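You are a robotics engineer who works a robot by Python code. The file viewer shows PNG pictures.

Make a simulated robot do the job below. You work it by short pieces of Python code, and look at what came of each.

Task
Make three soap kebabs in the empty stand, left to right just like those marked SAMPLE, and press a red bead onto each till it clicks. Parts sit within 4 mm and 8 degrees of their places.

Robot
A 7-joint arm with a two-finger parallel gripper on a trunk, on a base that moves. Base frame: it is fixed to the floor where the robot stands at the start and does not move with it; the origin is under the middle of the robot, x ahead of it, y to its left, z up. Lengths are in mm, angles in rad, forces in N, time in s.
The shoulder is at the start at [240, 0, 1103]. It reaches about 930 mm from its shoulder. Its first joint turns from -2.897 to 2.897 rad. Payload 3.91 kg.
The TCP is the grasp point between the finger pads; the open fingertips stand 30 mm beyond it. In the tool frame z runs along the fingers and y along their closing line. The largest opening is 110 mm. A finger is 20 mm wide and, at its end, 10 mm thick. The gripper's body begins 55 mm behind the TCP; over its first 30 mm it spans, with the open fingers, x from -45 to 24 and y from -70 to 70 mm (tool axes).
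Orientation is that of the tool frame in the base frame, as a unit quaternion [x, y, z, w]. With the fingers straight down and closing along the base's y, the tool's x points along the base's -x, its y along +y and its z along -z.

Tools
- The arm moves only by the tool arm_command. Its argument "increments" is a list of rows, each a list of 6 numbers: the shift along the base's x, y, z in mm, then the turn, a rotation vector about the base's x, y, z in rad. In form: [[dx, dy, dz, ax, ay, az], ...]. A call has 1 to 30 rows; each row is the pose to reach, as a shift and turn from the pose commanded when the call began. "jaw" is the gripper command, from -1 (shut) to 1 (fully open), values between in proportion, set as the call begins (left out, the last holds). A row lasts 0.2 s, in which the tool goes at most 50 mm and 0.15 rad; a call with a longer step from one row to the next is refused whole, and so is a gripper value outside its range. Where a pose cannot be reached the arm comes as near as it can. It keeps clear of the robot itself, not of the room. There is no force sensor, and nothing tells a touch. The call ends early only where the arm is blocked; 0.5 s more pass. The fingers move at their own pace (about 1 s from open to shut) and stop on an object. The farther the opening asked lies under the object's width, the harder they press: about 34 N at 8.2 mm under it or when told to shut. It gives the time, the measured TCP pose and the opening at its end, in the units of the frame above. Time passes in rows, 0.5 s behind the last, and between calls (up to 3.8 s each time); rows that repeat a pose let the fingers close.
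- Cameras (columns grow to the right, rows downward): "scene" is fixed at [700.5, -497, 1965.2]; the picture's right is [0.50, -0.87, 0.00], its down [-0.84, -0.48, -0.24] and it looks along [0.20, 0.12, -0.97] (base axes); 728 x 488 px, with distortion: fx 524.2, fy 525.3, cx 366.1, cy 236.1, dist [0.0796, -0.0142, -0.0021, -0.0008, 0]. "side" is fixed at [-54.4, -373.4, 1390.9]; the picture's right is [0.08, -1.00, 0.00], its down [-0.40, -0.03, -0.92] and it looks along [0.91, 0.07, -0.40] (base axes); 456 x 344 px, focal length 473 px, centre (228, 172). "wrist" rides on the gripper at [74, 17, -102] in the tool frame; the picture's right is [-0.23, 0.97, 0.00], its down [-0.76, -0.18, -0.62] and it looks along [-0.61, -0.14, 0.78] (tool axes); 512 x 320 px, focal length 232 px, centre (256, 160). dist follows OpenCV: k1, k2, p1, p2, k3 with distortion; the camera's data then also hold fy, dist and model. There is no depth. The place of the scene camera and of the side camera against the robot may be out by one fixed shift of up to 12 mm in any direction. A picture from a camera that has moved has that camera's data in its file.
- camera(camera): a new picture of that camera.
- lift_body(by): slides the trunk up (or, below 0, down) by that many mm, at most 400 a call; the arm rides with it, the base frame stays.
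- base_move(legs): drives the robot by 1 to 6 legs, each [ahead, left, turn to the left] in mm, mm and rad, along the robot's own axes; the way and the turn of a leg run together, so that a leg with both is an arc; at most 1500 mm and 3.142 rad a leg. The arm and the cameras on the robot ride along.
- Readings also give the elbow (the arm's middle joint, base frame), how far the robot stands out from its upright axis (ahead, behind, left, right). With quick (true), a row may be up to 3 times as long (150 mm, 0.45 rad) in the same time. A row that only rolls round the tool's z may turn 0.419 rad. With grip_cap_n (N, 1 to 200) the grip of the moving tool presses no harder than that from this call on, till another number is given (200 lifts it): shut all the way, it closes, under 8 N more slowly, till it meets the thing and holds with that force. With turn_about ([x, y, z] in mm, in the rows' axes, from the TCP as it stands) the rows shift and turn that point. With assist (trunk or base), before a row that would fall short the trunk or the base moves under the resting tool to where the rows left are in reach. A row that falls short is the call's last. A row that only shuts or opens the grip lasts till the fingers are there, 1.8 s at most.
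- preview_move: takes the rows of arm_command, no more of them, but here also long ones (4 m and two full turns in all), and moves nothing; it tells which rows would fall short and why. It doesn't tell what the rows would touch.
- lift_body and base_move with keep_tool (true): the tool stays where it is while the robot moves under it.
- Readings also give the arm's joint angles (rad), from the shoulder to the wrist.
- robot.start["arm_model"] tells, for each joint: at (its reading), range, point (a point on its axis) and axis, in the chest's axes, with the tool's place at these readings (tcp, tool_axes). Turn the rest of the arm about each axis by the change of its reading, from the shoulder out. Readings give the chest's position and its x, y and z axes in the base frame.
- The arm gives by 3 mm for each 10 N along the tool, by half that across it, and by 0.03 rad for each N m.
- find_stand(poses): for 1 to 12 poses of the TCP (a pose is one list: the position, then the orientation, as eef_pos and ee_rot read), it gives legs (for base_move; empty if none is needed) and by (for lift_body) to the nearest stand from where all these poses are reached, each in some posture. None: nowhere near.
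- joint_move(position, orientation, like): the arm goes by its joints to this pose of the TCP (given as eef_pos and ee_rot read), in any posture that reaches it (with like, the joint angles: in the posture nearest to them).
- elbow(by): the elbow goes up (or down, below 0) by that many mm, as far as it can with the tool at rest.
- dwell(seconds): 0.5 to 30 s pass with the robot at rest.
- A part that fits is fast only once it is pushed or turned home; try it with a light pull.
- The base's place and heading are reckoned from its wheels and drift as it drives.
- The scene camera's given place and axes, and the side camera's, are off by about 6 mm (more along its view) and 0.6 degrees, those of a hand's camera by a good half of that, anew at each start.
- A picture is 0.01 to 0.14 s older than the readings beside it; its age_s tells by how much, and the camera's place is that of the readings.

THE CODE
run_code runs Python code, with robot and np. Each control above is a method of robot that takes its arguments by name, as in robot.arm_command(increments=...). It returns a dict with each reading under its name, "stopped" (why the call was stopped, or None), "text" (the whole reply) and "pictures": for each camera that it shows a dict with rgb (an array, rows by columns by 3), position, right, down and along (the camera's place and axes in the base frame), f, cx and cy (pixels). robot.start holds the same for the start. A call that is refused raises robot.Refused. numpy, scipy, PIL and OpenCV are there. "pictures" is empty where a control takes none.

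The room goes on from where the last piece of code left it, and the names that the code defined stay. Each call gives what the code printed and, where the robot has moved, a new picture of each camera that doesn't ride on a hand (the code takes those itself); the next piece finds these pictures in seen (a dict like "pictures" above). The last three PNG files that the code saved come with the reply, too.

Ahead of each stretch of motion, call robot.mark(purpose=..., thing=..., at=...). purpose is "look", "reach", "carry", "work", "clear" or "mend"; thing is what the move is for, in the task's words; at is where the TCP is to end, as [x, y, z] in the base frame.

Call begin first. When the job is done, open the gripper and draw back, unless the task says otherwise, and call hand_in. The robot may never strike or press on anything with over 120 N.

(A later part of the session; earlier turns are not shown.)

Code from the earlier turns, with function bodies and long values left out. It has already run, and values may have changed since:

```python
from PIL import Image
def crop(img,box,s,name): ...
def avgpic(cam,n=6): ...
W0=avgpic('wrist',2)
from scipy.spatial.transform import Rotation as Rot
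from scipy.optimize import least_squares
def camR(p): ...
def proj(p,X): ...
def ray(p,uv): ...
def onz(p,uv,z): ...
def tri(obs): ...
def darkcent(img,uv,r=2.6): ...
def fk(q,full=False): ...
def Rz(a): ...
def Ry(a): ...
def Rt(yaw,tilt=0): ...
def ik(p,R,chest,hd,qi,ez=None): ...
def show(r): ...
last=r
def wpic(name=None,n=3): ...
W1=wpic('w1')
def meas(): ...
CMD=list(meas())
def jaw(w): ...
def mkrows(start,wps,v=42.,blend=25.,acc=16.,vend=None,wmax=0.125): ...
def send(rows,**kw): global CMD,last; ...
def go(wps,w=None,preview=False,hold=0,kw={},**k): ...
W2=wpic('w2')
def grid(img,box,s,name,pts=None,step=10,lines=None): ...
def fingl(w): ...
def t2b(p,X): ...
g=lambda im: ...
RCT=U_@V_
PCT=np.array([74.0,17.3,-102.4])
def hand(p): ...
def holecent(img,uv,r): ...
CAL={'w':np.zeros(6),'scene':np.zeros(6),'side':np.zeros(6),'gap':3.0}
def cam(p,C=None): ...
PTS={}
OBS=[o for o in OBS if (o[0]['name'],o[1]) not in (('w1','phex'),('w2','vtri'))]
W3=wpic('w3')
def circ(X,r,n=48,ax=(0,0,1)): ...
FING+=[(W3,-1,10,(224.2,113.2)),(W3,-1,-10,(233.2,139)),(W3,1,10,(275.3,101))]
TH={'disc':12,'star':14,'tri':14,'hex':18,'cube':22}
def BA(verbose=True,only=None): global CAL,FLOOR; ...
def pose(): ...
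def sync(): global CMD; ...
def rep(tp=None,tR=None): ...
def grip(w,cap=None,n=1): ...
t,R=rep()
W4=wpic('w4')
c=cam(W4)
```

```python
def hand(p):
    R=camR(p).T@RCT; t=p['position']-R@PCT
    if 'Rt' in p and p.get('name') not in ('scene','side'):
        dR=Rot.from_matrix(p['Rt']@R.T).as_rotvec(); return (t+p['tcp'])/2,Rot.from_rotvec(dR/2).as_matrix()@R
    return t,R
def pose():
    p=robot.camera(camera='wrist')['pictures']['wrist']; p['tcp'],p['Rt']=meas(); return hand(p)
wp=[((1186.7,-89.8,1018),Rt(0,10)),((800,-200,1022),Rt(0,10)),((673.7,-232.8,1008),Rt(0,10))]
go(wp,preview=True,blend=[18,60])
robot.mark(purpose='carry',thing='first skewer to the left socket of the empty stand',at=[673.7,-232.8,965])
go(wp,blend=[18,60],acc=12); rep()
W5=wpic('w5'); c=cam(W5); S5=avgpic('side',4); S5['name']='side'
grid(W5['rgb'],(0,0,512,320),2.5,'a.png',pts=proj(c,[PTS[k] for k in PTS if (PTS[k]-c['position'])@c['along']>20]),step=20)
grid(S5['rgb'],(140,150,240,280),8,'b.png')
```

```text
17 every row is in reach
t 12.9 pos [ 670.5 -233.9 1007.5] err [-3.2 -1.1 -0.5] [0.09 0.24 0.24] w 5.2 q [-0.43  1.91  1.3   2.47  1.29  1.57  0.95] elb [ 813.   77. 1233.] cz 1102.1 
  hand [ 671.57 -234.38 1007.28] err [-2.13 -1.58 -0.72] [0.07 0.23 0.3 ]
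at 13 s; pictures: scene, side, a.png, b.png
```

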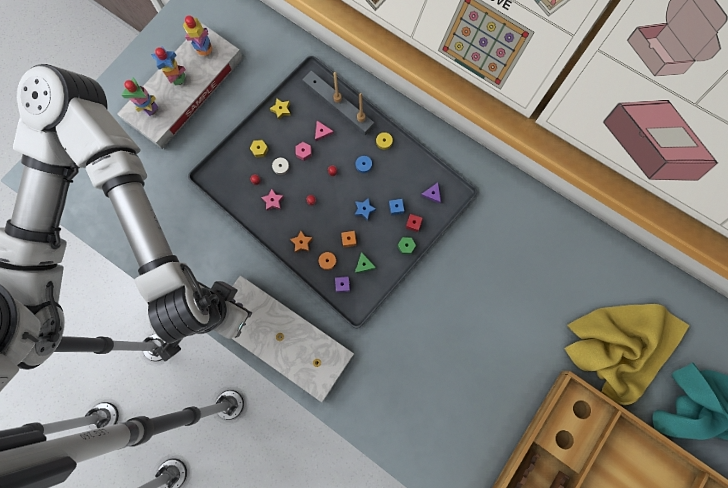

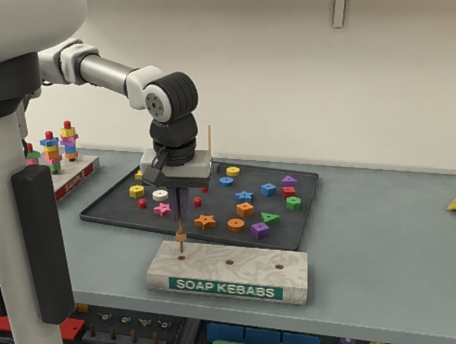

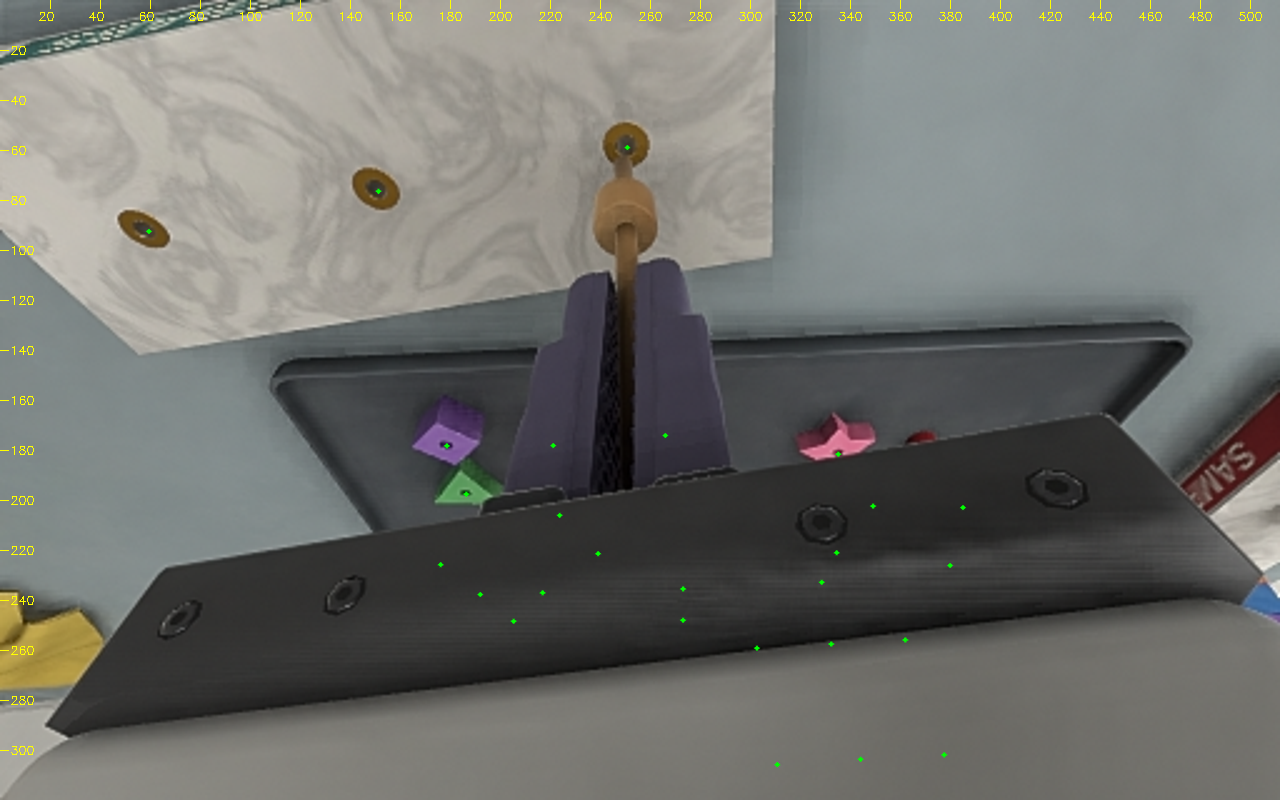

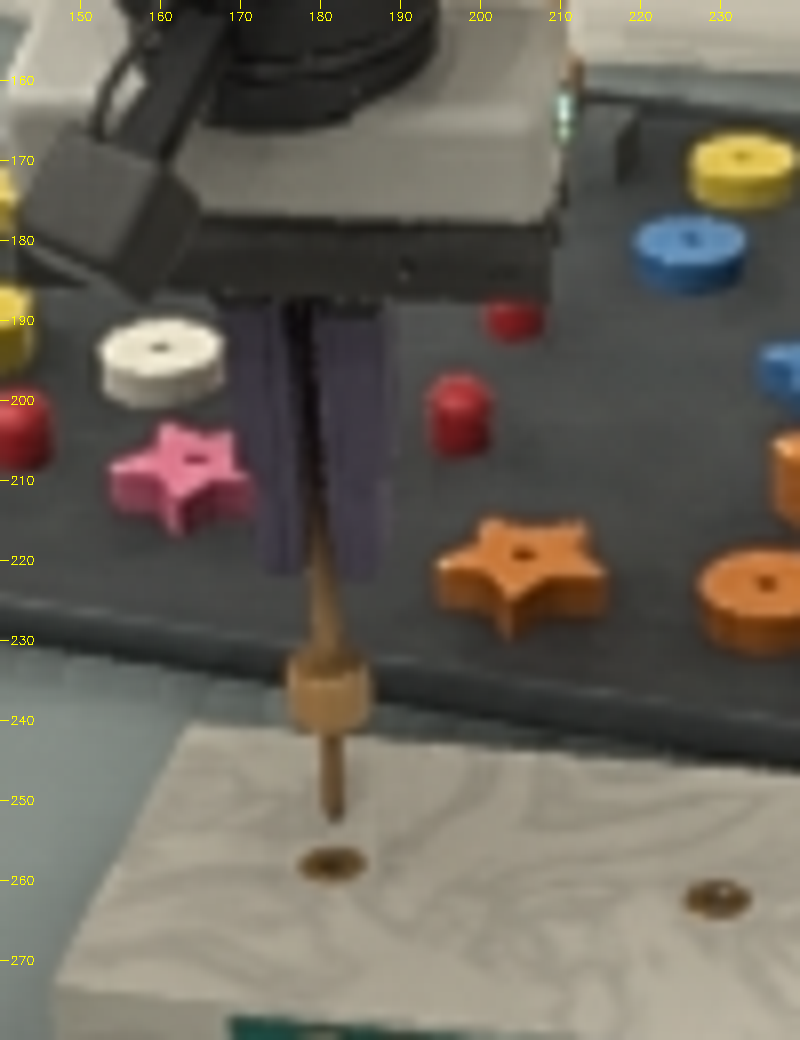

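```python
a=grid(g(W5['rgb']),(230,42,270,112),14,None,step=5)
b=grid(g(W5['rgb']),(135,60,170,95),14,None,step=5); d=grid(g(W5['rgb']),(40,75,75,110),14,None,step=5)
e=grid(g(S5['rgb']),(165,215,200,265),19.6,None,step=5)
Image.fromarray(np.hstack([a,np.vstack([b,d])])).save('a.png'); Image.fromarray(e).save('b.png')
```

```text
at 13 s; pictures: a.png, b.png
```

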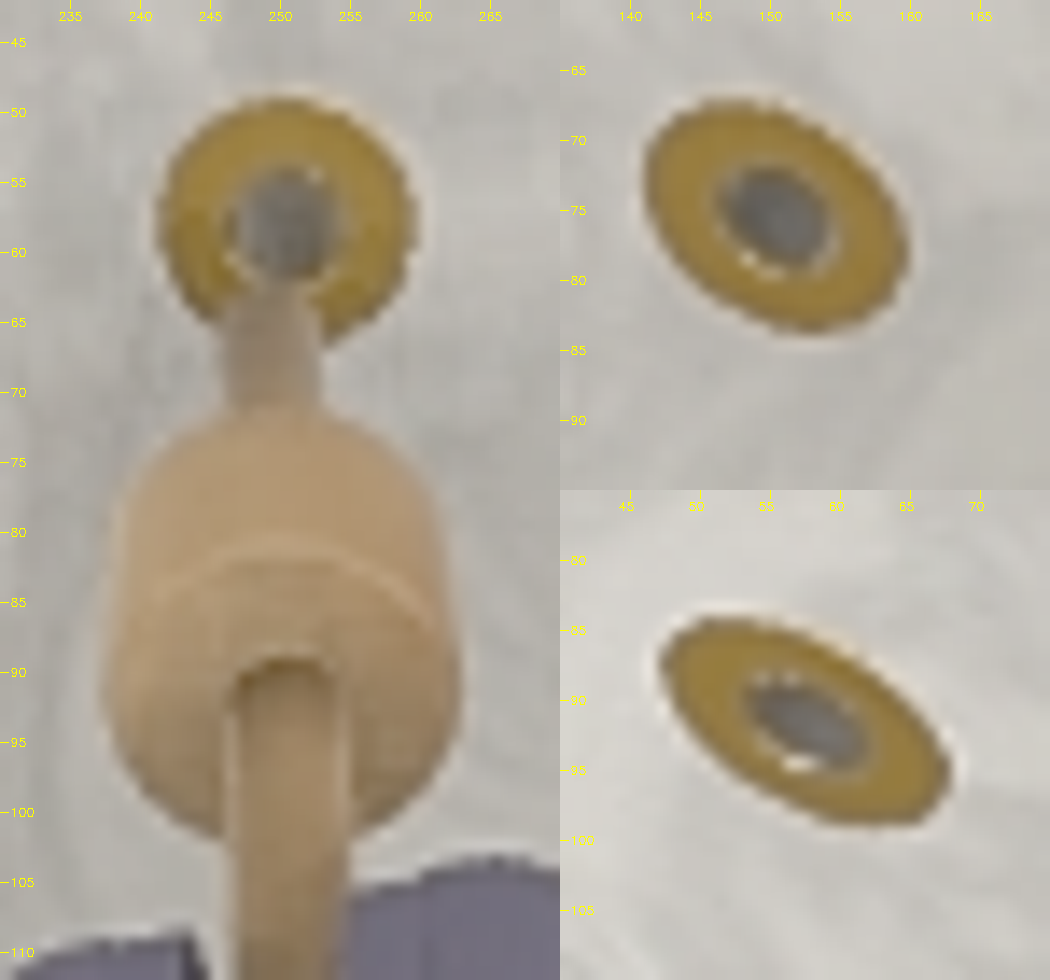

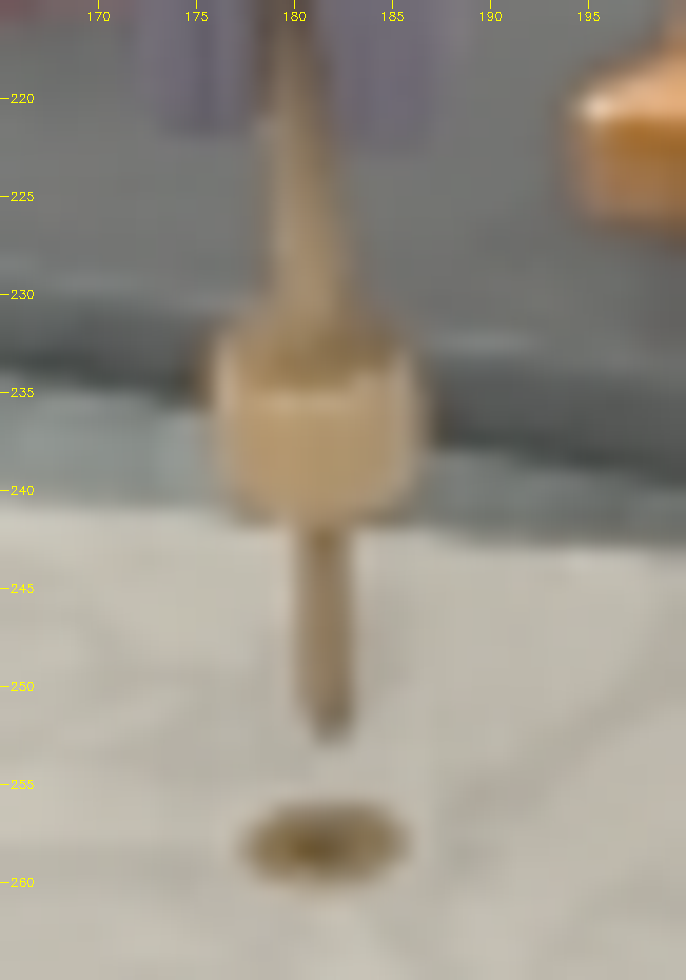

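```python
from scipy.ndimage import map_coordinates
from scipy.sparse import lil_matrix
def samp(img,uv):
    uv=np.asarray(uv); sh=uv.shape[:-1]; u=uv.reshape(-1,2)
    return np.stack([map_coordinates(img[...,k],[u[:,1]-.5,u[:,0]-.5],order=1,mode='nearest') for k in range(3)],-1).reshape(*sh,3)
def edges(img,uv,nrm,rng=2.0):
    "offset of the strongest colour step along each normal"
    s=np.arange(-rng-1,rng+1.01,0.125); v=samp(img,uv[:,None]+s[None,:,None]*nrm[:,None])
    gr=np.linalg.norm(v[:,8:]-v[:,:-8],axis=2); sc_=s[4:-4]
    i=np.argmax(gr*np.exp(-.5*(sc_/(rng*1.2))**2)*(np.abs(sc_)<=rng),1); m=gr[np.arange(len(i)),i]
    w=np.clip(gr-0.6*m[:,None],0,None)*(np.abs(sc_[None]-sc_[i][:,None])<=1.0)
    return (w*sc_).sum(1)/(w.sum(1)+1e-9),m
def fitcirc(c,X,r,rng=2.0,keep=None,fr=True,it=4):
    "horizontal circle at X[2]; returns centre, radius, rms"
    x=np.array([X[0],X[1],r],float)
    for k in range(it):
        a=np.linspace(0,2*np.pi,48,endpoint=False); D=np.c_[np.cos(a),np.sin(a),0*a]
        if keep is not None: D=D[keep(D)]
        P=lambda x,D=D:proj(c,np.r_[x[:2],X[2]]+x[2]*D)
        uv=P(x); tg=proj(c,np.r_[x[:2],X[2]]+x[2]*(D+.01*np.c_[-D[:,1],D[:,0],D[:,2]]))-uv; n=np.c_[tg[:,1],-tg[:,0]];n/=np.linalg.norm(n,axis=1)[:,None]
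        o,m=edges(c['rgb'],uv,n,rng if k<2 else 1.0); tgt=uv+o[:,None]*n
        s=least_squares(lambda y:np.r_[((P(y)-tgt)*n).sum(1),(y[2]-r)*(0.01 if fr else 30)],x,loss='cauchy',f_scale=0.25); x=s.x
    return np.r_[x[:2],X[2]],x[2],np.median(np.abs(s.fun))
c=cam(W5)
for k,uv in {'h0':(250.4,58.0),'h1':(150.4,75.4),'h2':(57.5,91.5)}.items():
    X,rr,e=fitcirc(c,onz(c,[uv],897.1)[0],8.5); u=proj(c,X)[0]; print(k,X.round(2),rr.round(2),e.round(2),u.round(2)); OBS.append((W5,k,u,0.2))
OBS.append((W5,'vcube',holecent(W5['rgb'],(178.5,177.8),3.5),0.4)); OBS.append((W5,'gtri',holecent(W5['rgb'],(186,197),3.2),0.4))
def cam(p,C=None,dp=None):
    C=C or CAL; q={k:p[k] for k in p if k in('f','fy','cx','cy','dist','rgb','name','width')}
    if p['name'] in('scene','side'):
        d=C[p['name']]; M=camR(p)@Rot.from_rotvec(d[3:]).as_matrix().T; q['position']=p['position']+d[:3]
    else:
        if 'h' not in p: p['h']=hand(p)
        t,R=p['h']; dp=p.get('dp',np.zeros(6)) if dp is None else dp
        t=t+dp[:3];R=Rot.from_rotvec(dp[3:]).as_matrix()@R
        d=C['w']; M=RCT@Rot.from_rotvec(d[3:]).as_matrix().T@R.T; q['position']=t+R@(PCT+d[:3]); q['tcp']=t;q['Rt']=R
    q['right'],q['down'],q['along']=M; return q
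def BA(verbose=True,only=None):
    global CAL,FLOOR
    names=sorted({o[1] for o in OBS})
    for n in names:
        if n not in PTS: PTS[n]=tri([(cam(o[0]),o[2]) for o in OBS if o[1]==n])[0]
    pics={id(o[0]):o[0] for o in OBS}; wi=[i for i in pics if pics[i]['name'] not in('scene','side')]
    grp={i:[o for o in OBS if id(o[0])==i] for i in pics}
    pre={i:([names.index(o[1]) for o in g_],np.array([o[2] for o in g_]),np.array([o[3] for o in g_])[:,None]) for i,g_ in grp.items()}
    si=[i for i,n in enumerate(names) if n[1:] in TH]; th=np.array([TH[names[i][1:]] for i in si]); hi=[names.index(n) for n in('h0','h1','h2')]
    n3=3*len(names)
    def unp(x): return {'w':x[:6],'scene':x[6:12],'side':x[12:18],'gap':x[18]},x[19:19+n3].reshape(-1,3),x[19+n3:].reshape(-1,6)
    def f(x,det=False):
        C,X,DP=unp(x); r=[];D={};cs={}
        for i,(ix,uv,sg) in pre.items():
            cs[i]=cam(pics[i],C,DP[wi.index(i)] if i in wi else None); e=proj(cs[i],X[ix])-uv
            if det: D.setdefault(pics[i]['name'],{}).update({o[1]:ee.round(2).tolist() for o,ee in zip(grp[i],e)})
            r.append((e/sg).ravel())
        for p,s,xx,uv in FING:
            c=cs.get(id(p)) or cam(p,C); e=proj(c,t2b(c,[xx,s*(p['width']+C['gap'])/2,30]))[0]-uv; r.append(e/0.7); D.setdefault('fing',{})[(p['name'],s,xx)]=e.round(2).tolist()
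        z=X[si,2]-th; r.append((z-z.mean())/0.2); z2=X[hi,2]; r.append((z2-z2.mean())/0.15); D['floor']=z.mean()
        r+= [C['w']/([3.5]*3+[.006]*3),C['scene']/([12]*3+[.012]*3),C['side']/([12]*3+[.012]*3),[(C['gap']-3)/2],(DP/([.45]*3+[.001]*3)).ravel()]
        return D if det else np.concatenate(r)
    x0=np.r_[CAL['w'],CAL['scene'],CAL['side'],CAL['gap'],np.array([PTS[n] for n in names]).ravel(),np.array([pics[i].get('dp',np.zeros(6)) for i in wi]).ravel()]
    s=least_squares(f,x0,x_scale=np.r_[([1]*3+[.002]*3)*3,1,np.ones(n3),([1]*3+[.002]*3)*len(wi)],loss='soft_l1',max_nfev=25)
    CAL,X,DP=unp(s.x)
    for n,xx in zip(names,X): PTS[n]=xx
    for i,d in zip(wi,DP): pics[i]['dp']=d
    sd=np.sqrt(np.diag(np.linalg.inv(s.jac.T@s.jac))); D=f(s.x,True); FLOOR=D['floor']
    print('cost',round(s.cost,1),len(s.fun),'floor',FLOOR.round(2),'gap',CAL['gap'].round(2))
    for i,k in enumerate(('w','scene','side')): print(k,CAL[k][:3].round(2),np.degrees(CAL[k][3:]).round(2),'sd',sd[6*i:6*i+3].round(2),np.degrees(sd[6*i+3:6*i+6]).round(2))
    print('dp',{pics[i]['name']:d[:3].round(1).tolist() for i,d in zip(wi,DP)})
    if verbose:
        for k,v in D.items():
            if only is None or k in only: print(k,v)
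        print({n:PTS[n].round(1).tolist() for n in names})
BA(only=('w5',))
c=cam(W5); cs=cam(S5)
print('hand',c['tcp'],'W4 hand',cam(W4)['tcp'])
print('collar',tri([(c,np.array([250.2,91.6])),(cs,np.array([181.0,232.8]))]), onz(c,[(250.2,91.6)],c['tcp'][2]-(cam(W4)['tcp'][2]-PTS['c0'][2])))
print('pin',tri([(c,np.array([249.2,63.8])),(cs,np.array([181.9,252.3]))]), 'h0 in side',proj(cs,PTS['h0']))
```

```text
h0 [ 673.11 -233.08  897.1 ] 7.88 0.15 [250.45  58.43]
h1 [ 666.64 -323.28  897.1 ] 7.88 0.13 [150.42  75.77]
h2 [ 660.15 -413.51  897.1 ] 7.85 0.12 [57.62 91.85]
cost 12.3 244 floor 863.88 gap 2.29
w [-3.99  1.09  1.36] [-0.11  0.09  0.35] sd [0.59 0.33 1.12] [0.09 0.11 0.09]
scene [ 5.06 -5.2  -2.7 ] [ 0.23 -0.11 -0.14] sd [4.91 3.97 2.73] [0.21 0.25 0.1 ]
side [-3.28 -7.48 -1.  ] [-0.11 -0.1   0.34] sd [2.   2.06 2.65] [0.1  0.11 0.09]
dp {'w1': [-0.1, 0.0, -0.0], 'w2': [-0.1, 0.1, -0.1], 'w3': [0.1, -0.1, 0.2], 'w5': [0.1, -0.0, -0.1]}
w5 {'h0': [-0.01, -0.04], 'h1': [-0.02, 0.02], 'h2': [0.07, 0.02], 'vcube': [-0.14, -0.11], 'gtri': [-0.09, 0.2]}
{'bcube': [1024.4, -392.2, 885.9], 'bdisc': [1076.3, -281.1, 875.9], 'bstar': [987.1, -333.5, 877.9], 'c0': [1187.8, -89.4, 905.1], 'c1': [1173.3, -158.4, 905.5], 'c2': [1158.9, -227.4, 905.9], 'ghex': [960.4, -452.1, 881.9], 'gtri': [880.9, -393.8, 877.9], 'h0': [673.4, -233.1, 896.9], 'h1': [667.0, -323.2, 896.9], 'h2': [660.6, -413.3, 896.9], 'ocube': [911.7, -338.9, 885.9], 'odisc': [849.3, -322.4, 875.9], 'ostar': [856.1, -254.0, 877.9], 'phex': [1035.0, -150.5, 881.9], 'pstar': [904.8, -151.3, 877.9], 'ptri': [1096.7, -160.9, 877.9], 'rcube': [1011.4, -441.9, 885.9], 't0': [1188.4, -89.6, 999.5], 't1': [1174.0, -158.5, 999.5], 't2': [1159.9, -227.0, 1000.2], 'vcube': [820.9, -376.0, 885.9], 'vtri': [1091.8, -446.0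, 877.9], 'wdisc': [980.8, -124.2, 875.9], 'ydisc': [1146.8, -293.2, 875.9], 'yhex': [991.3, -62.5, 881.9], 'ystar': [1097.6, -53.0, 877.9]}
hand [ 671.69075252 -234.40116082 1007.20775238] W4 hand [1186.75417252  -90.88269623  961.84765125]
collar (array([ 671.88620058, -234.48644212,  951.25832177]), [array([-0.21,  0.2 ]), array([-0.1 ,  0.05])]) [[ 672.24782249 -234.40498923  950.46931718]]
pin (array([ 671.91109441, -234.41223177,  909.84190471]), [array([-0.37,  0.3 ]), array([-0.2 ,  0.07])]) h0 in side [[181.39776108 257.82639134]]
at 13 s; pictures: none, as the robot has not moved
```

```python
def rel(d,w=None,R=None,**k):
    return go([(CMD[0]+np.array(d,float),CMD[1] if R is None else R)],w=w,**k)
def both(n):
    W=wpic('w%s'%n); S=avgpic('side',4); S['name']='side'; return W,S
def sockets(W,ks=('h0','h1','h2')):
    c=cam(W); out={}
    for k in ks:
        X,rr,e=fitcirc(c,PTS[k],7.9,rng=2.5,fr=False); out[k]=X-PTS[k]; print('  ',k,(X-PTS[k]).round(2),round(e,2))
    return out
c5=cam(W5); COL=c5['Rt'].T@(np.array([672.0,-234.45,951.0])-c5['tcp']); PIN=c5['Rt'].T@(np.array([672.0,-234.4,909.6])-c5['tcp'])
rel((1.4,1.3,-10),v=15)
W6,S6=both(6); c=cam(W6); print(c['tcp'],t2b(c,PIN),t2b(c,COL)); sockets(W6)
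a=grid(g(W6['rgb']),(230,42,270,112),14,None,step=5,lines=[proj(c,circ(t2b(c,COL),9)),proj(c,circ(PTS['h0'],7.9))])
e=grid(g(S6['rgb']),(165,215,200,265),19.6,None,step=5)
Image.fromarray(np.hstack([a,e])).save('a.png')
```

```text
t 13.7 pos [ 674.7 -233.9  997.8] err [-0.4 -2.4 -0.2] [0.09 0.24 0.24] w 5.2 q [-0.43  1.9   1.33  2.47  1.32  1.56  0.95] elb [ 815.   76. 1227.] cz 1102.1 
[ 674.46575989 -233.37732181  998.11534768] [ 674.76978709 -233.23988961  900.50767565] [ 674.7719553  -233.34781018  941.90756512]
   h0 [0.5  1.28 0.  ] 0.2
   h1 [0.35 1.61 0.  ] 0.13
   h2 [0.26 2.01 0.  ] 0.1
at 14 s; pictures: scene, side, a.png
```

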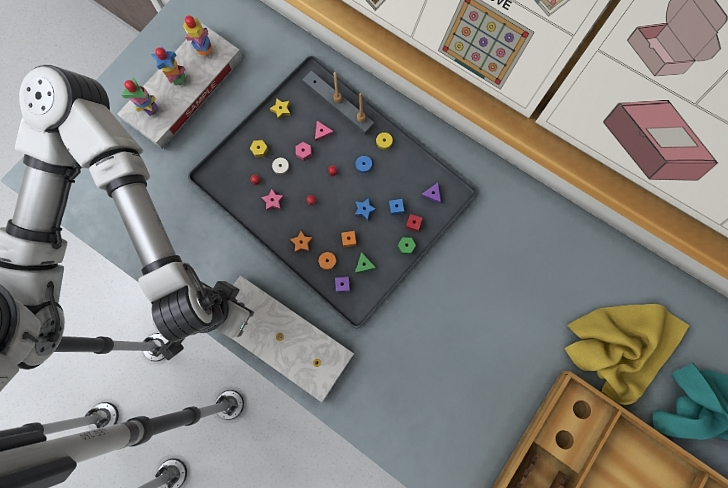

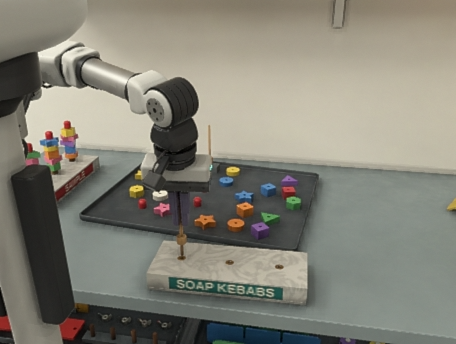

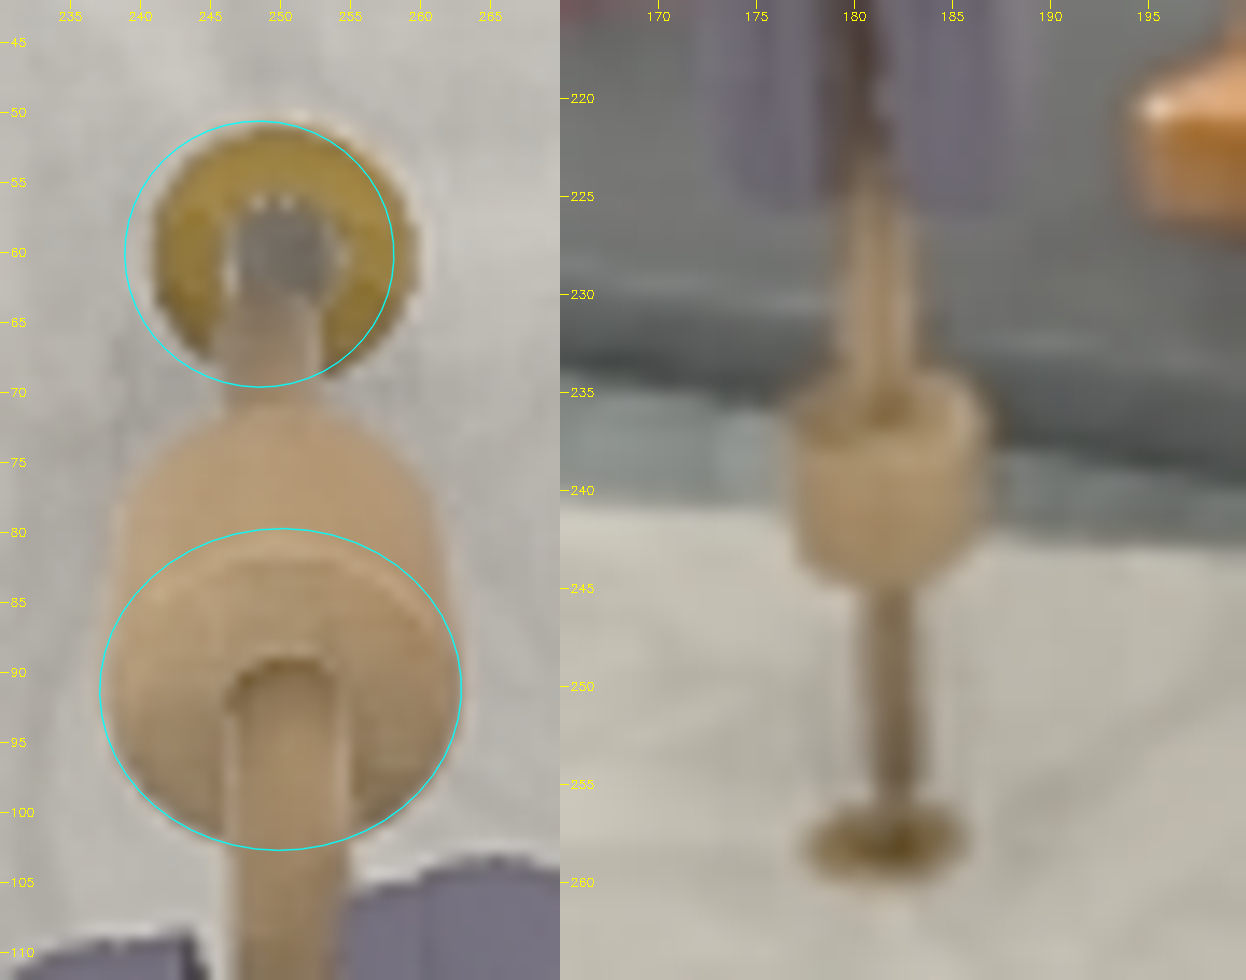

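```python
robot.mark(purpose='work',thing='push the first skewer into the left socket',at=[673.4,-233.1,965])
send([[-0.8,1.4,-1.5,0,0,0],[-0.8,1.4,-5,0,0,0],[-0.8,1.4,-9,0,0,0],[-0.8,1.4,-13,0,0,0]])
W7,S7=both(7); c=cam(W7); print(c['tcp'],t2b(c,PIN),t2b(c,COL)); sockets(W7)
a=grid(g(W7['rgb']),(230,42,270,112),14,None,step=5,lines=[proj(c,circ(t2b(c,COL),9)),proj(c,circ(PTS['h0'],7.9))])
e=grid(g(S7['rgb']),(165,215,200,265),19.6,None,step=5)
Image.fromarray(np.hstack([a,e])).save('a.png')
```

```text
t 14.8 pos [ 674.4 -232.3  985.6] err [ 0.1 -2.2  0.6] [0.07 0.13 0.47] w 5.2 q [-0.43  1.89  1.37  2.49  1.36  1.54  0.94] elb [ 817.   82. 1220.] cz 1102.1 
[ 674.13611747 -232.16103291  985.59380093] [ 674.61298703 -232.08888192  887.98675021] [ 674.54194936 -232.16883606  929.38664225]
   h0 [1.45 0.69 0.  ] 0.19
   h1 [1.28 0.53 0.  ] 0.12
   h2 [1.37 0.32 0.  ] 0.1
at 15 s; pictures: scene, side, a.png
```

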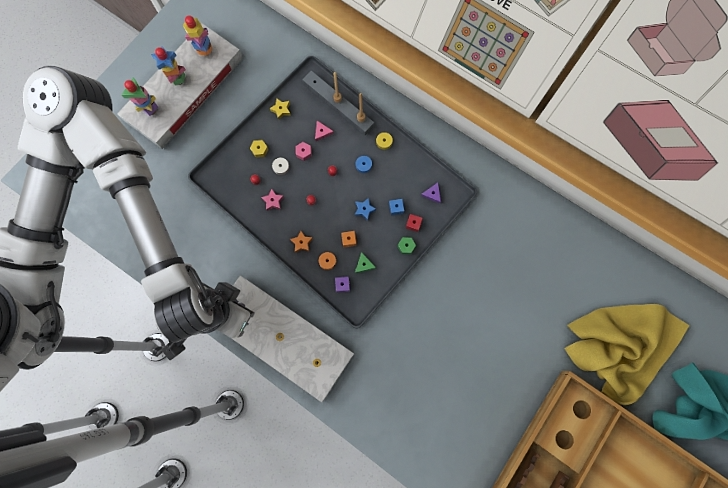

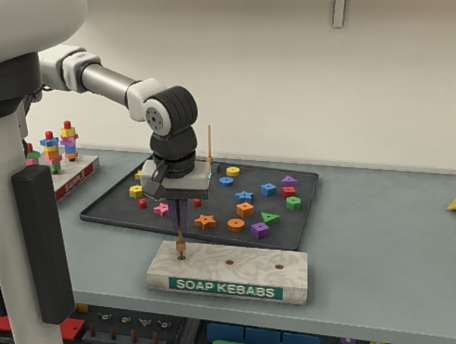

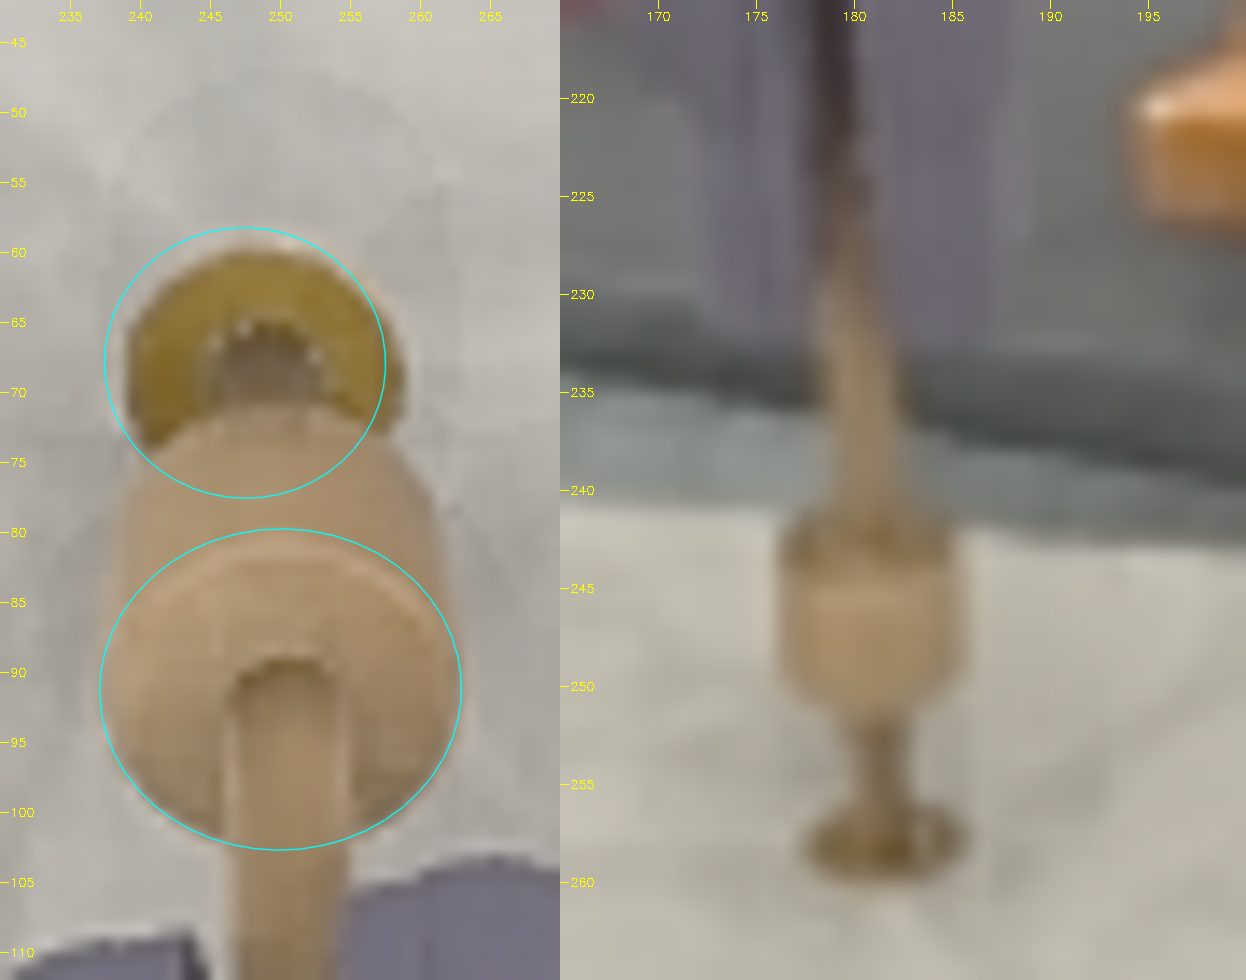

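```python
send([[0,-.2,z,0,0,0] for z in (-5,-11,-16,-20,-22.5)])
W8,S8=both(8); c=cam(W8); print(c['tcp'],t2b(c,PIN),t2b(c,COL)); sockets(W8,('h1','h2'))
a=grid(g(W8['rgb']),(230,42,270,112),14,None,step=5,lines=[proj(c,circ(t2b(c,COL),9))])
cs=cam(S8)
e=grid(g(S8['rgb']),(165,215,200,265),19.6,None,step=5,lines=[proj(cs,circ(PTS['h0']+[0,0,z],9)) for z in (0,14)])
Image.fromarray(np.hstack([a,e])).save('a.png')
```

```text
t 16.0 pos [ 673.  -231.2  966.3] err [-1.3 -0.9  3.8] [ 0.08 -0.1   0.35] w 5.2 q [-0.41  1.87  1.43  2.5   1.42  1.52  0.92] elb [ 825.   76. 1213.] cz 1102.4 
[ 673.09394257 -231.72540874  966.37654249] [ 673.89461576 -231.71877776  868.77158443] [ 673.68616097 -231.77114181  910.17105671]
   h1 [1.03 0.95 0.  ] 0.1
   h2 [1.01 0.55 0.  ] 0.12
at 16 s; pictures: scene, side, a.png
```

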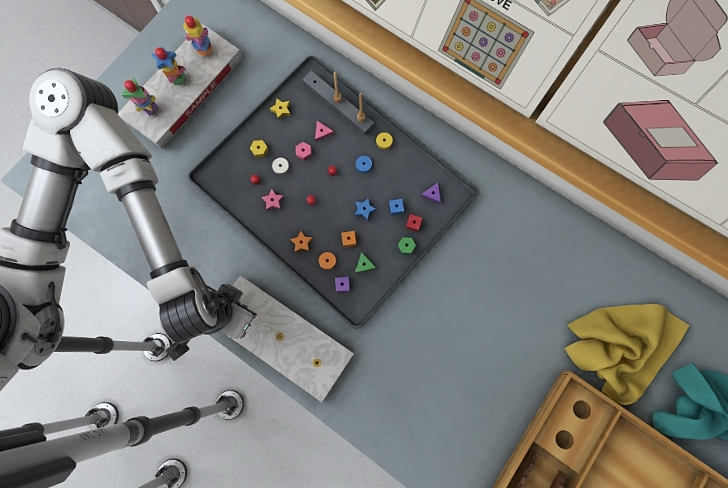

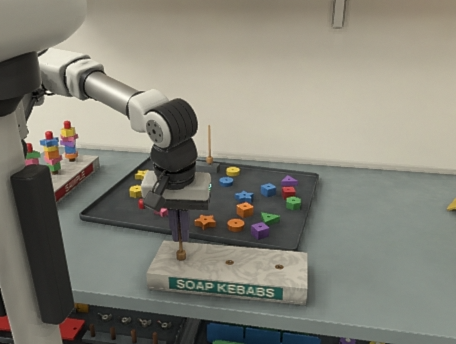

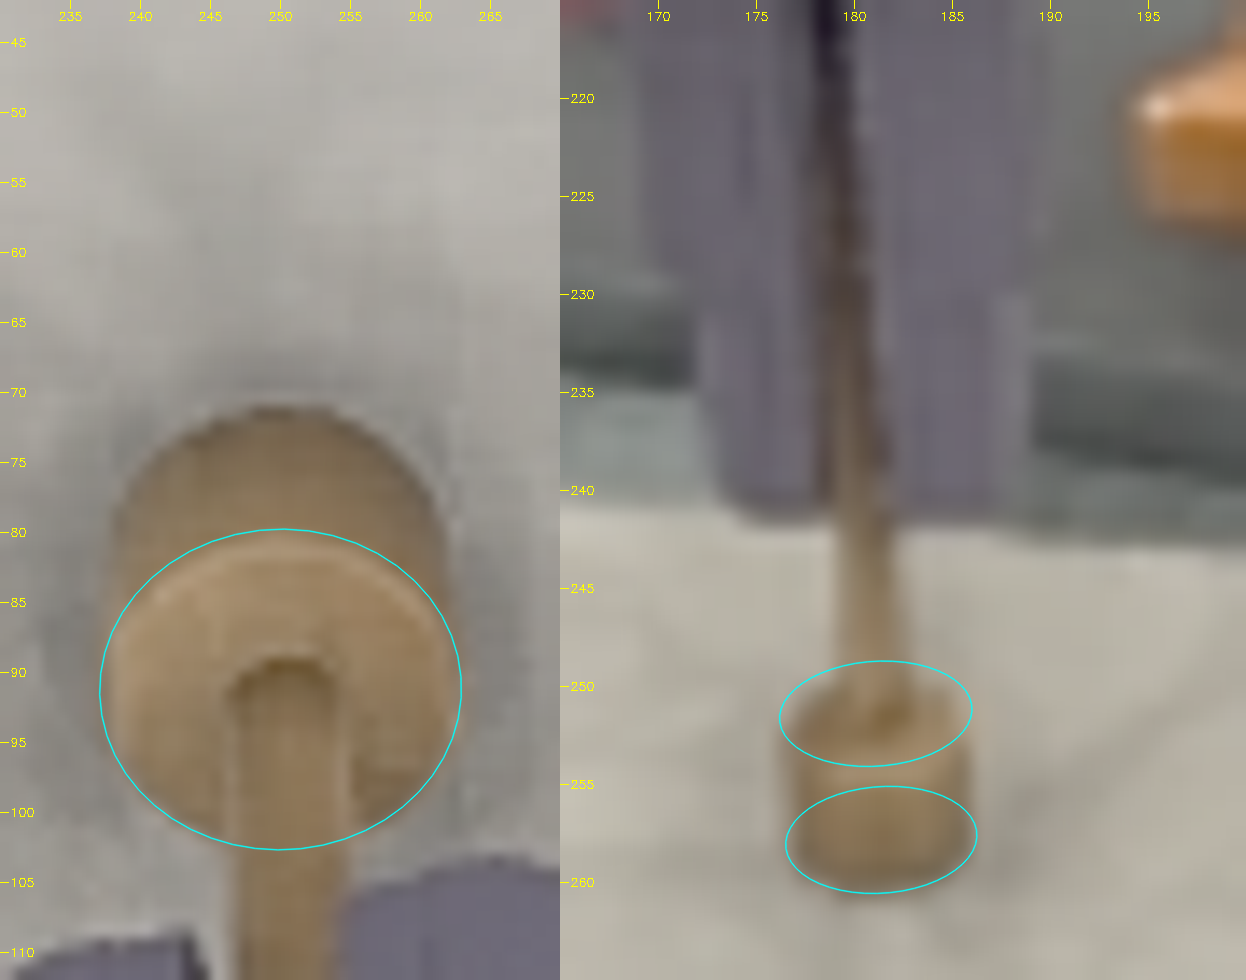

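```python
robot.mark(purpose='work',thing='light pull on the first skewer',at=[673.4,-233.1,969])
send([[0,0,4,0,0,0],[0,0,6.5,0,0,0]])
W9,S9=both(9); c=cam(W9); print(c['tcp'],t2b(c,PIN),t2b(c,COL)); sockets(W9,('h1','h2'))
a=grid(g(W9['rgb']),(230,42,270,112),14,None,step=5,lines=[proj(c,circ(t2b(c,COL),9))])
e=grid(g(S9['rgb']),(165,215,200,265),19.6,None,step=5,lines=[proj(cs,circ(PTS['h0']+[0,0,z],9)) for z in (0,14)])
Image.fromarray(np.hstack([a,e])).save('a.png')
```

```text
t 16.7 pos [ 673.  -232.2  969. ] err [-1.3 -1.9  0. ] [0.08 0.13 0.35] w 5.2 q [-0.42  1.87  1.42  2.5   1.41  1.52  0.92] elb [ 821.   78. 1215.] cz 1102.0 
[ 673.24107133 -232.07643156  968.76947523] [ 673.6850137  -232.03325559  871.16225209] [ 673.62784769 -232.1011702   912.56218711]
   h1 [0.42 0.6  0.  ] 0.09
   h2 [0.24 0.75 0.  ] 0.06
at 17 s; pictures: scene, side, a.png
```

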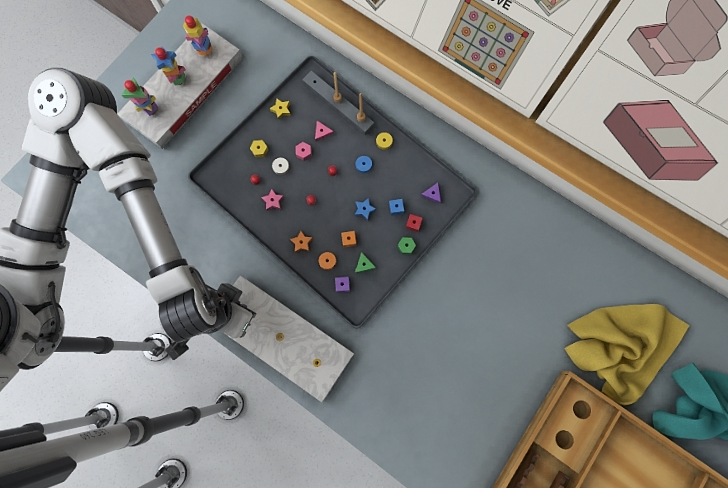

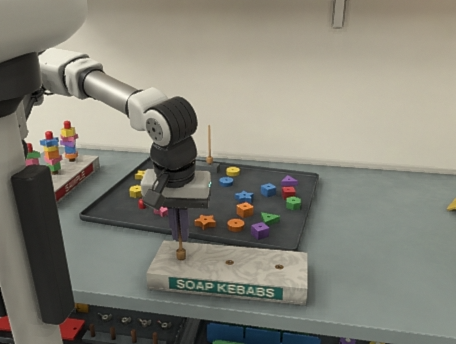

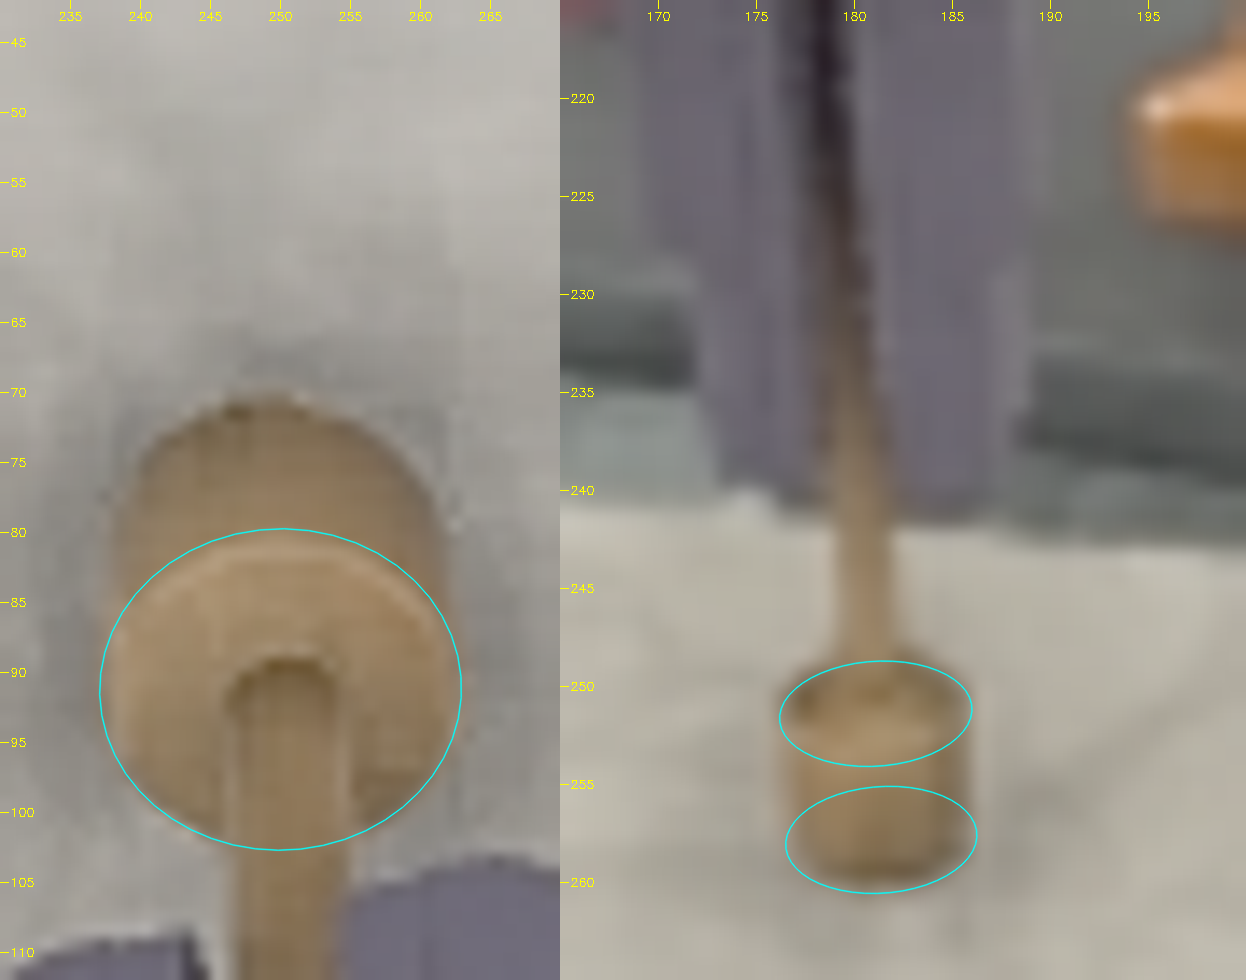

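```python
robot.mark(purpose='work',thing='seat the first skewer',at=[673.4,-233.1,966])
send([[0,0,-3,0,0,0],[0,0,-6,0,0,0]])
robot.mark(purpose='clear',thing='first skewer',at=[673.4,-233.1,966])
send([[0,0,2,0,0,0],[0,0,3,0,0,0]],jaw=jaw(30))
E=np.array([0.2,-1.1,-0.2])
robot.mark(purpose='reach',thing='second skewer',at=[1173.6,-158.5,962])
go([((715,-230,1015),Rt(0,10)),((1110,-158.5-E[1],1015),Rt(0,10)),(np.array((1173.6,-158.5,962))-E,Rt(0,10))],blend=[25,40],acc=14); rep()
W10,S10=both(10); c=cam(W10)
X,rr,e=fitcirc(c,PTS['c1'],8.8,keep=lambda D:D[:,0]<0.7); print(X,rr,e,'in tool',c['Rt'].T@(X-c['tcp']))
grid(g(W10['rgb']),(180,40,340,210),6,'a.png',lines=[proj(c,circ(X,rr))]+[proj(c,t2b(c,l)) for l in fingl(last['width']+CAL['gap'])])
grid(S10['rgb'],(140,170,240,280),8,'b.png')
```

```text
t 17.4 pos [ 674.2 -233.1  965.6] err [-0.1 -2.8  2.6] [0.07 0.13 0.47] w 5.2 q [-0.42  1.87  1.43  2.5   1.42  1.52  0.92] elb [ 824.   75. 1216.] cz 1102.3 
t 18.2 pos [ 674.1 -233.1  965.5] err [-0.2 -2.8 -0.5] [0.07 0.13 0.47] w 30.0 q [-0.42  1.87  1.43  2.51  1.42  1.52  0.92] elb [ 826.   74. 1217.] cz 1102.0 
t 21.9 pos [1171.7 -158.7  961.9] err [-1.7 -1.3 -0.3] [-0.14  0.02  0.33] w 30.0 q [-0.33  1.68  1.58  0.93  1.6   1.5   2.42] elb [ 843.   49. 1142.] cz 1100.8 
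  hand [1171.98 -158.02  962.04] err [-1.42 -0.62 -0.16] [-0.03  0.04  0.33]
[1173.01003474 -158.69009701  905.48373243] 8.960667714833358 0.14582768085481979 in tool [ 8.7763384  -0.64631302 55.88400996]
at 22 s; pictures: scene, side, a.png, b.png
```

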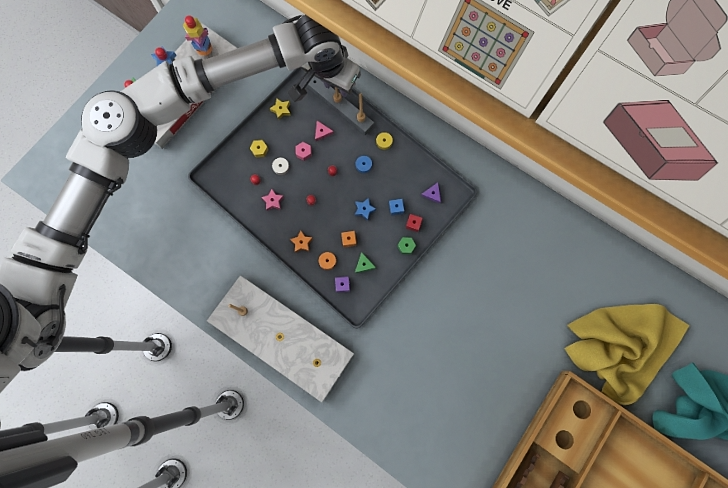

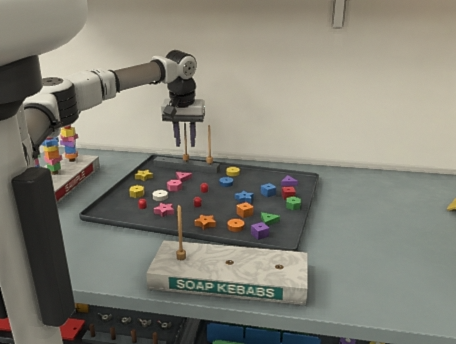

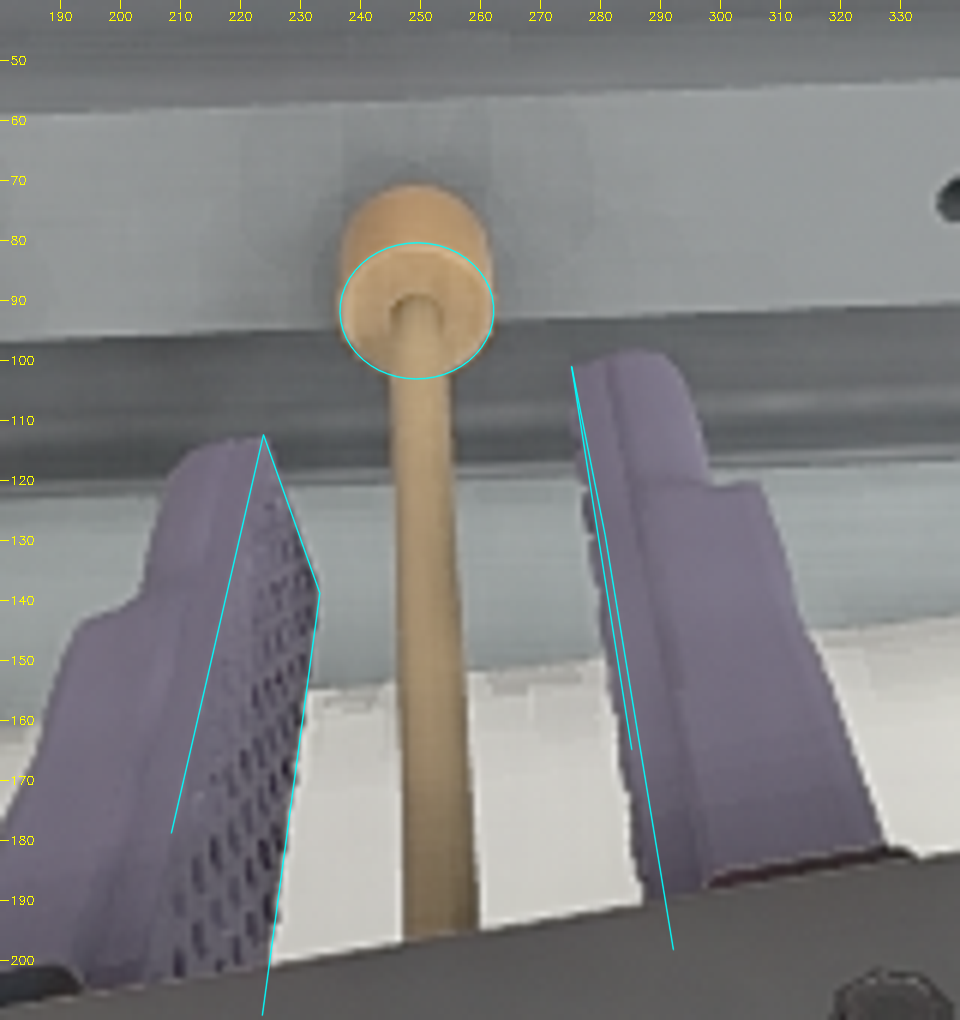

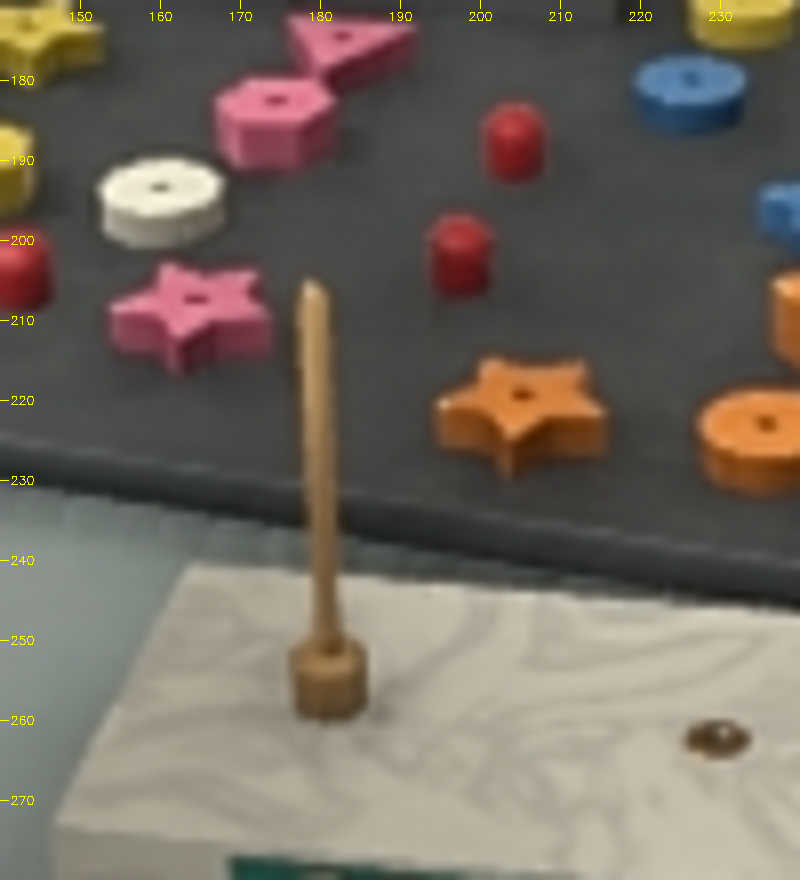

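```python
def hold_skewer(cname):
    W=wpic('g'); c=cam(W)
    X,rr,e=fitcirc(c,PTS[cname],8.9,keep=lambda D:D[:,0]<0.7,fr=False)
    col=c['Rt'].T@(X-c['tcp']); pin=c['Rt'].T@(X-[0,0,41.5]-c['tcp']); print('collar in tool',col.round(2),'e',round(e,2)); return col,pin
def over_socket(h,Eh,lift=1020):
    R=Rt(0,10); tgt=PTS[h]+[0,0,5]-R@PIN-Eh
    p0=CMD[0].copy(); up=np.r_[p0[:2],lift]; via=np.r_[tgt[:2],lift+4]
    go([(up,R),(via,R),(tgt,R)],blend=[18,14],acc=12,vend=.7); return look_socket(h)
def look_socket(h):
    W,S=both('s'); c=cam(W); o=sockets(W,[k for k in('h0','h1','h2') if k>=h])
    hole=PTS[h]+o[h]; pin=t2b(c,PIN); print('hand',c['tcp'].round(1),'cmd',CMD[0].round(1),'hole-pin',(hole-pin).round(2))
    u=proj(cam(S),PTS[h])[0].astype(int)
    a=grid(g(W['rgb']),(230,42,270,112),14,None,step=5,lines=[proj(c,circ(t2b(c,COL),9)),proj(c,circ(hole,7.9)),proj(c,circ(pin+[0,0,2.5],3))])
    e=grid(g(S['rgb']),(u[0]-17,u[1]-42,u[0]+18,u[1]+8),19.6,None,step=5,lines=[proj(cam(S),[PTS[h],PTS[h]+[0,0,60]])])
    Image.fromarray(np.hstack([a,e])).save('a.png'); return hole-pin
grip(0); COL,PIN=hold_skewer('c1')
robot.mark(purpose='carry',thing='second skewer to the middle socket',at=[667,-323.2,966])
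D=over_socket('h1',np.array([-0.8,-2.2,-0.2]))
```

```text
t 22.9 pos [1171.7 -158.8  961.9] err [-1.7 -1.4 -0.3] [-0.14  0.02  0.33] w 5.2 q [-0.33  1.68  1.58  0.93  1.6   1.5   2.42] elb [ 843.   50. 1141.] cz 1100.8 
collar in tool [ 9.01  0.14 55.86] e 0.14
t 27.2 pos [ 667.4 -324.1 1001.6] err [ 0.4 -2.9  1.4] [-0.14  0.02  0.33] w 5.2 q [-0.14  1.91  1.42  2.25  1.35  1.58  0.91] elb [ 823.  -15. 1230.] cz 1103.9 
   h1 [0.38 0.08 0.  ] 0.13
   h2 [ 0.46 -0.01  0.  ] 0.13
hand [ 666.8 -323.3 1001.5] cmd [ 667.  -321.2 1000.2] hole-pin [-0.24  0.12 -6.54]
at 27 s; pictures: scene, side, a.png
```

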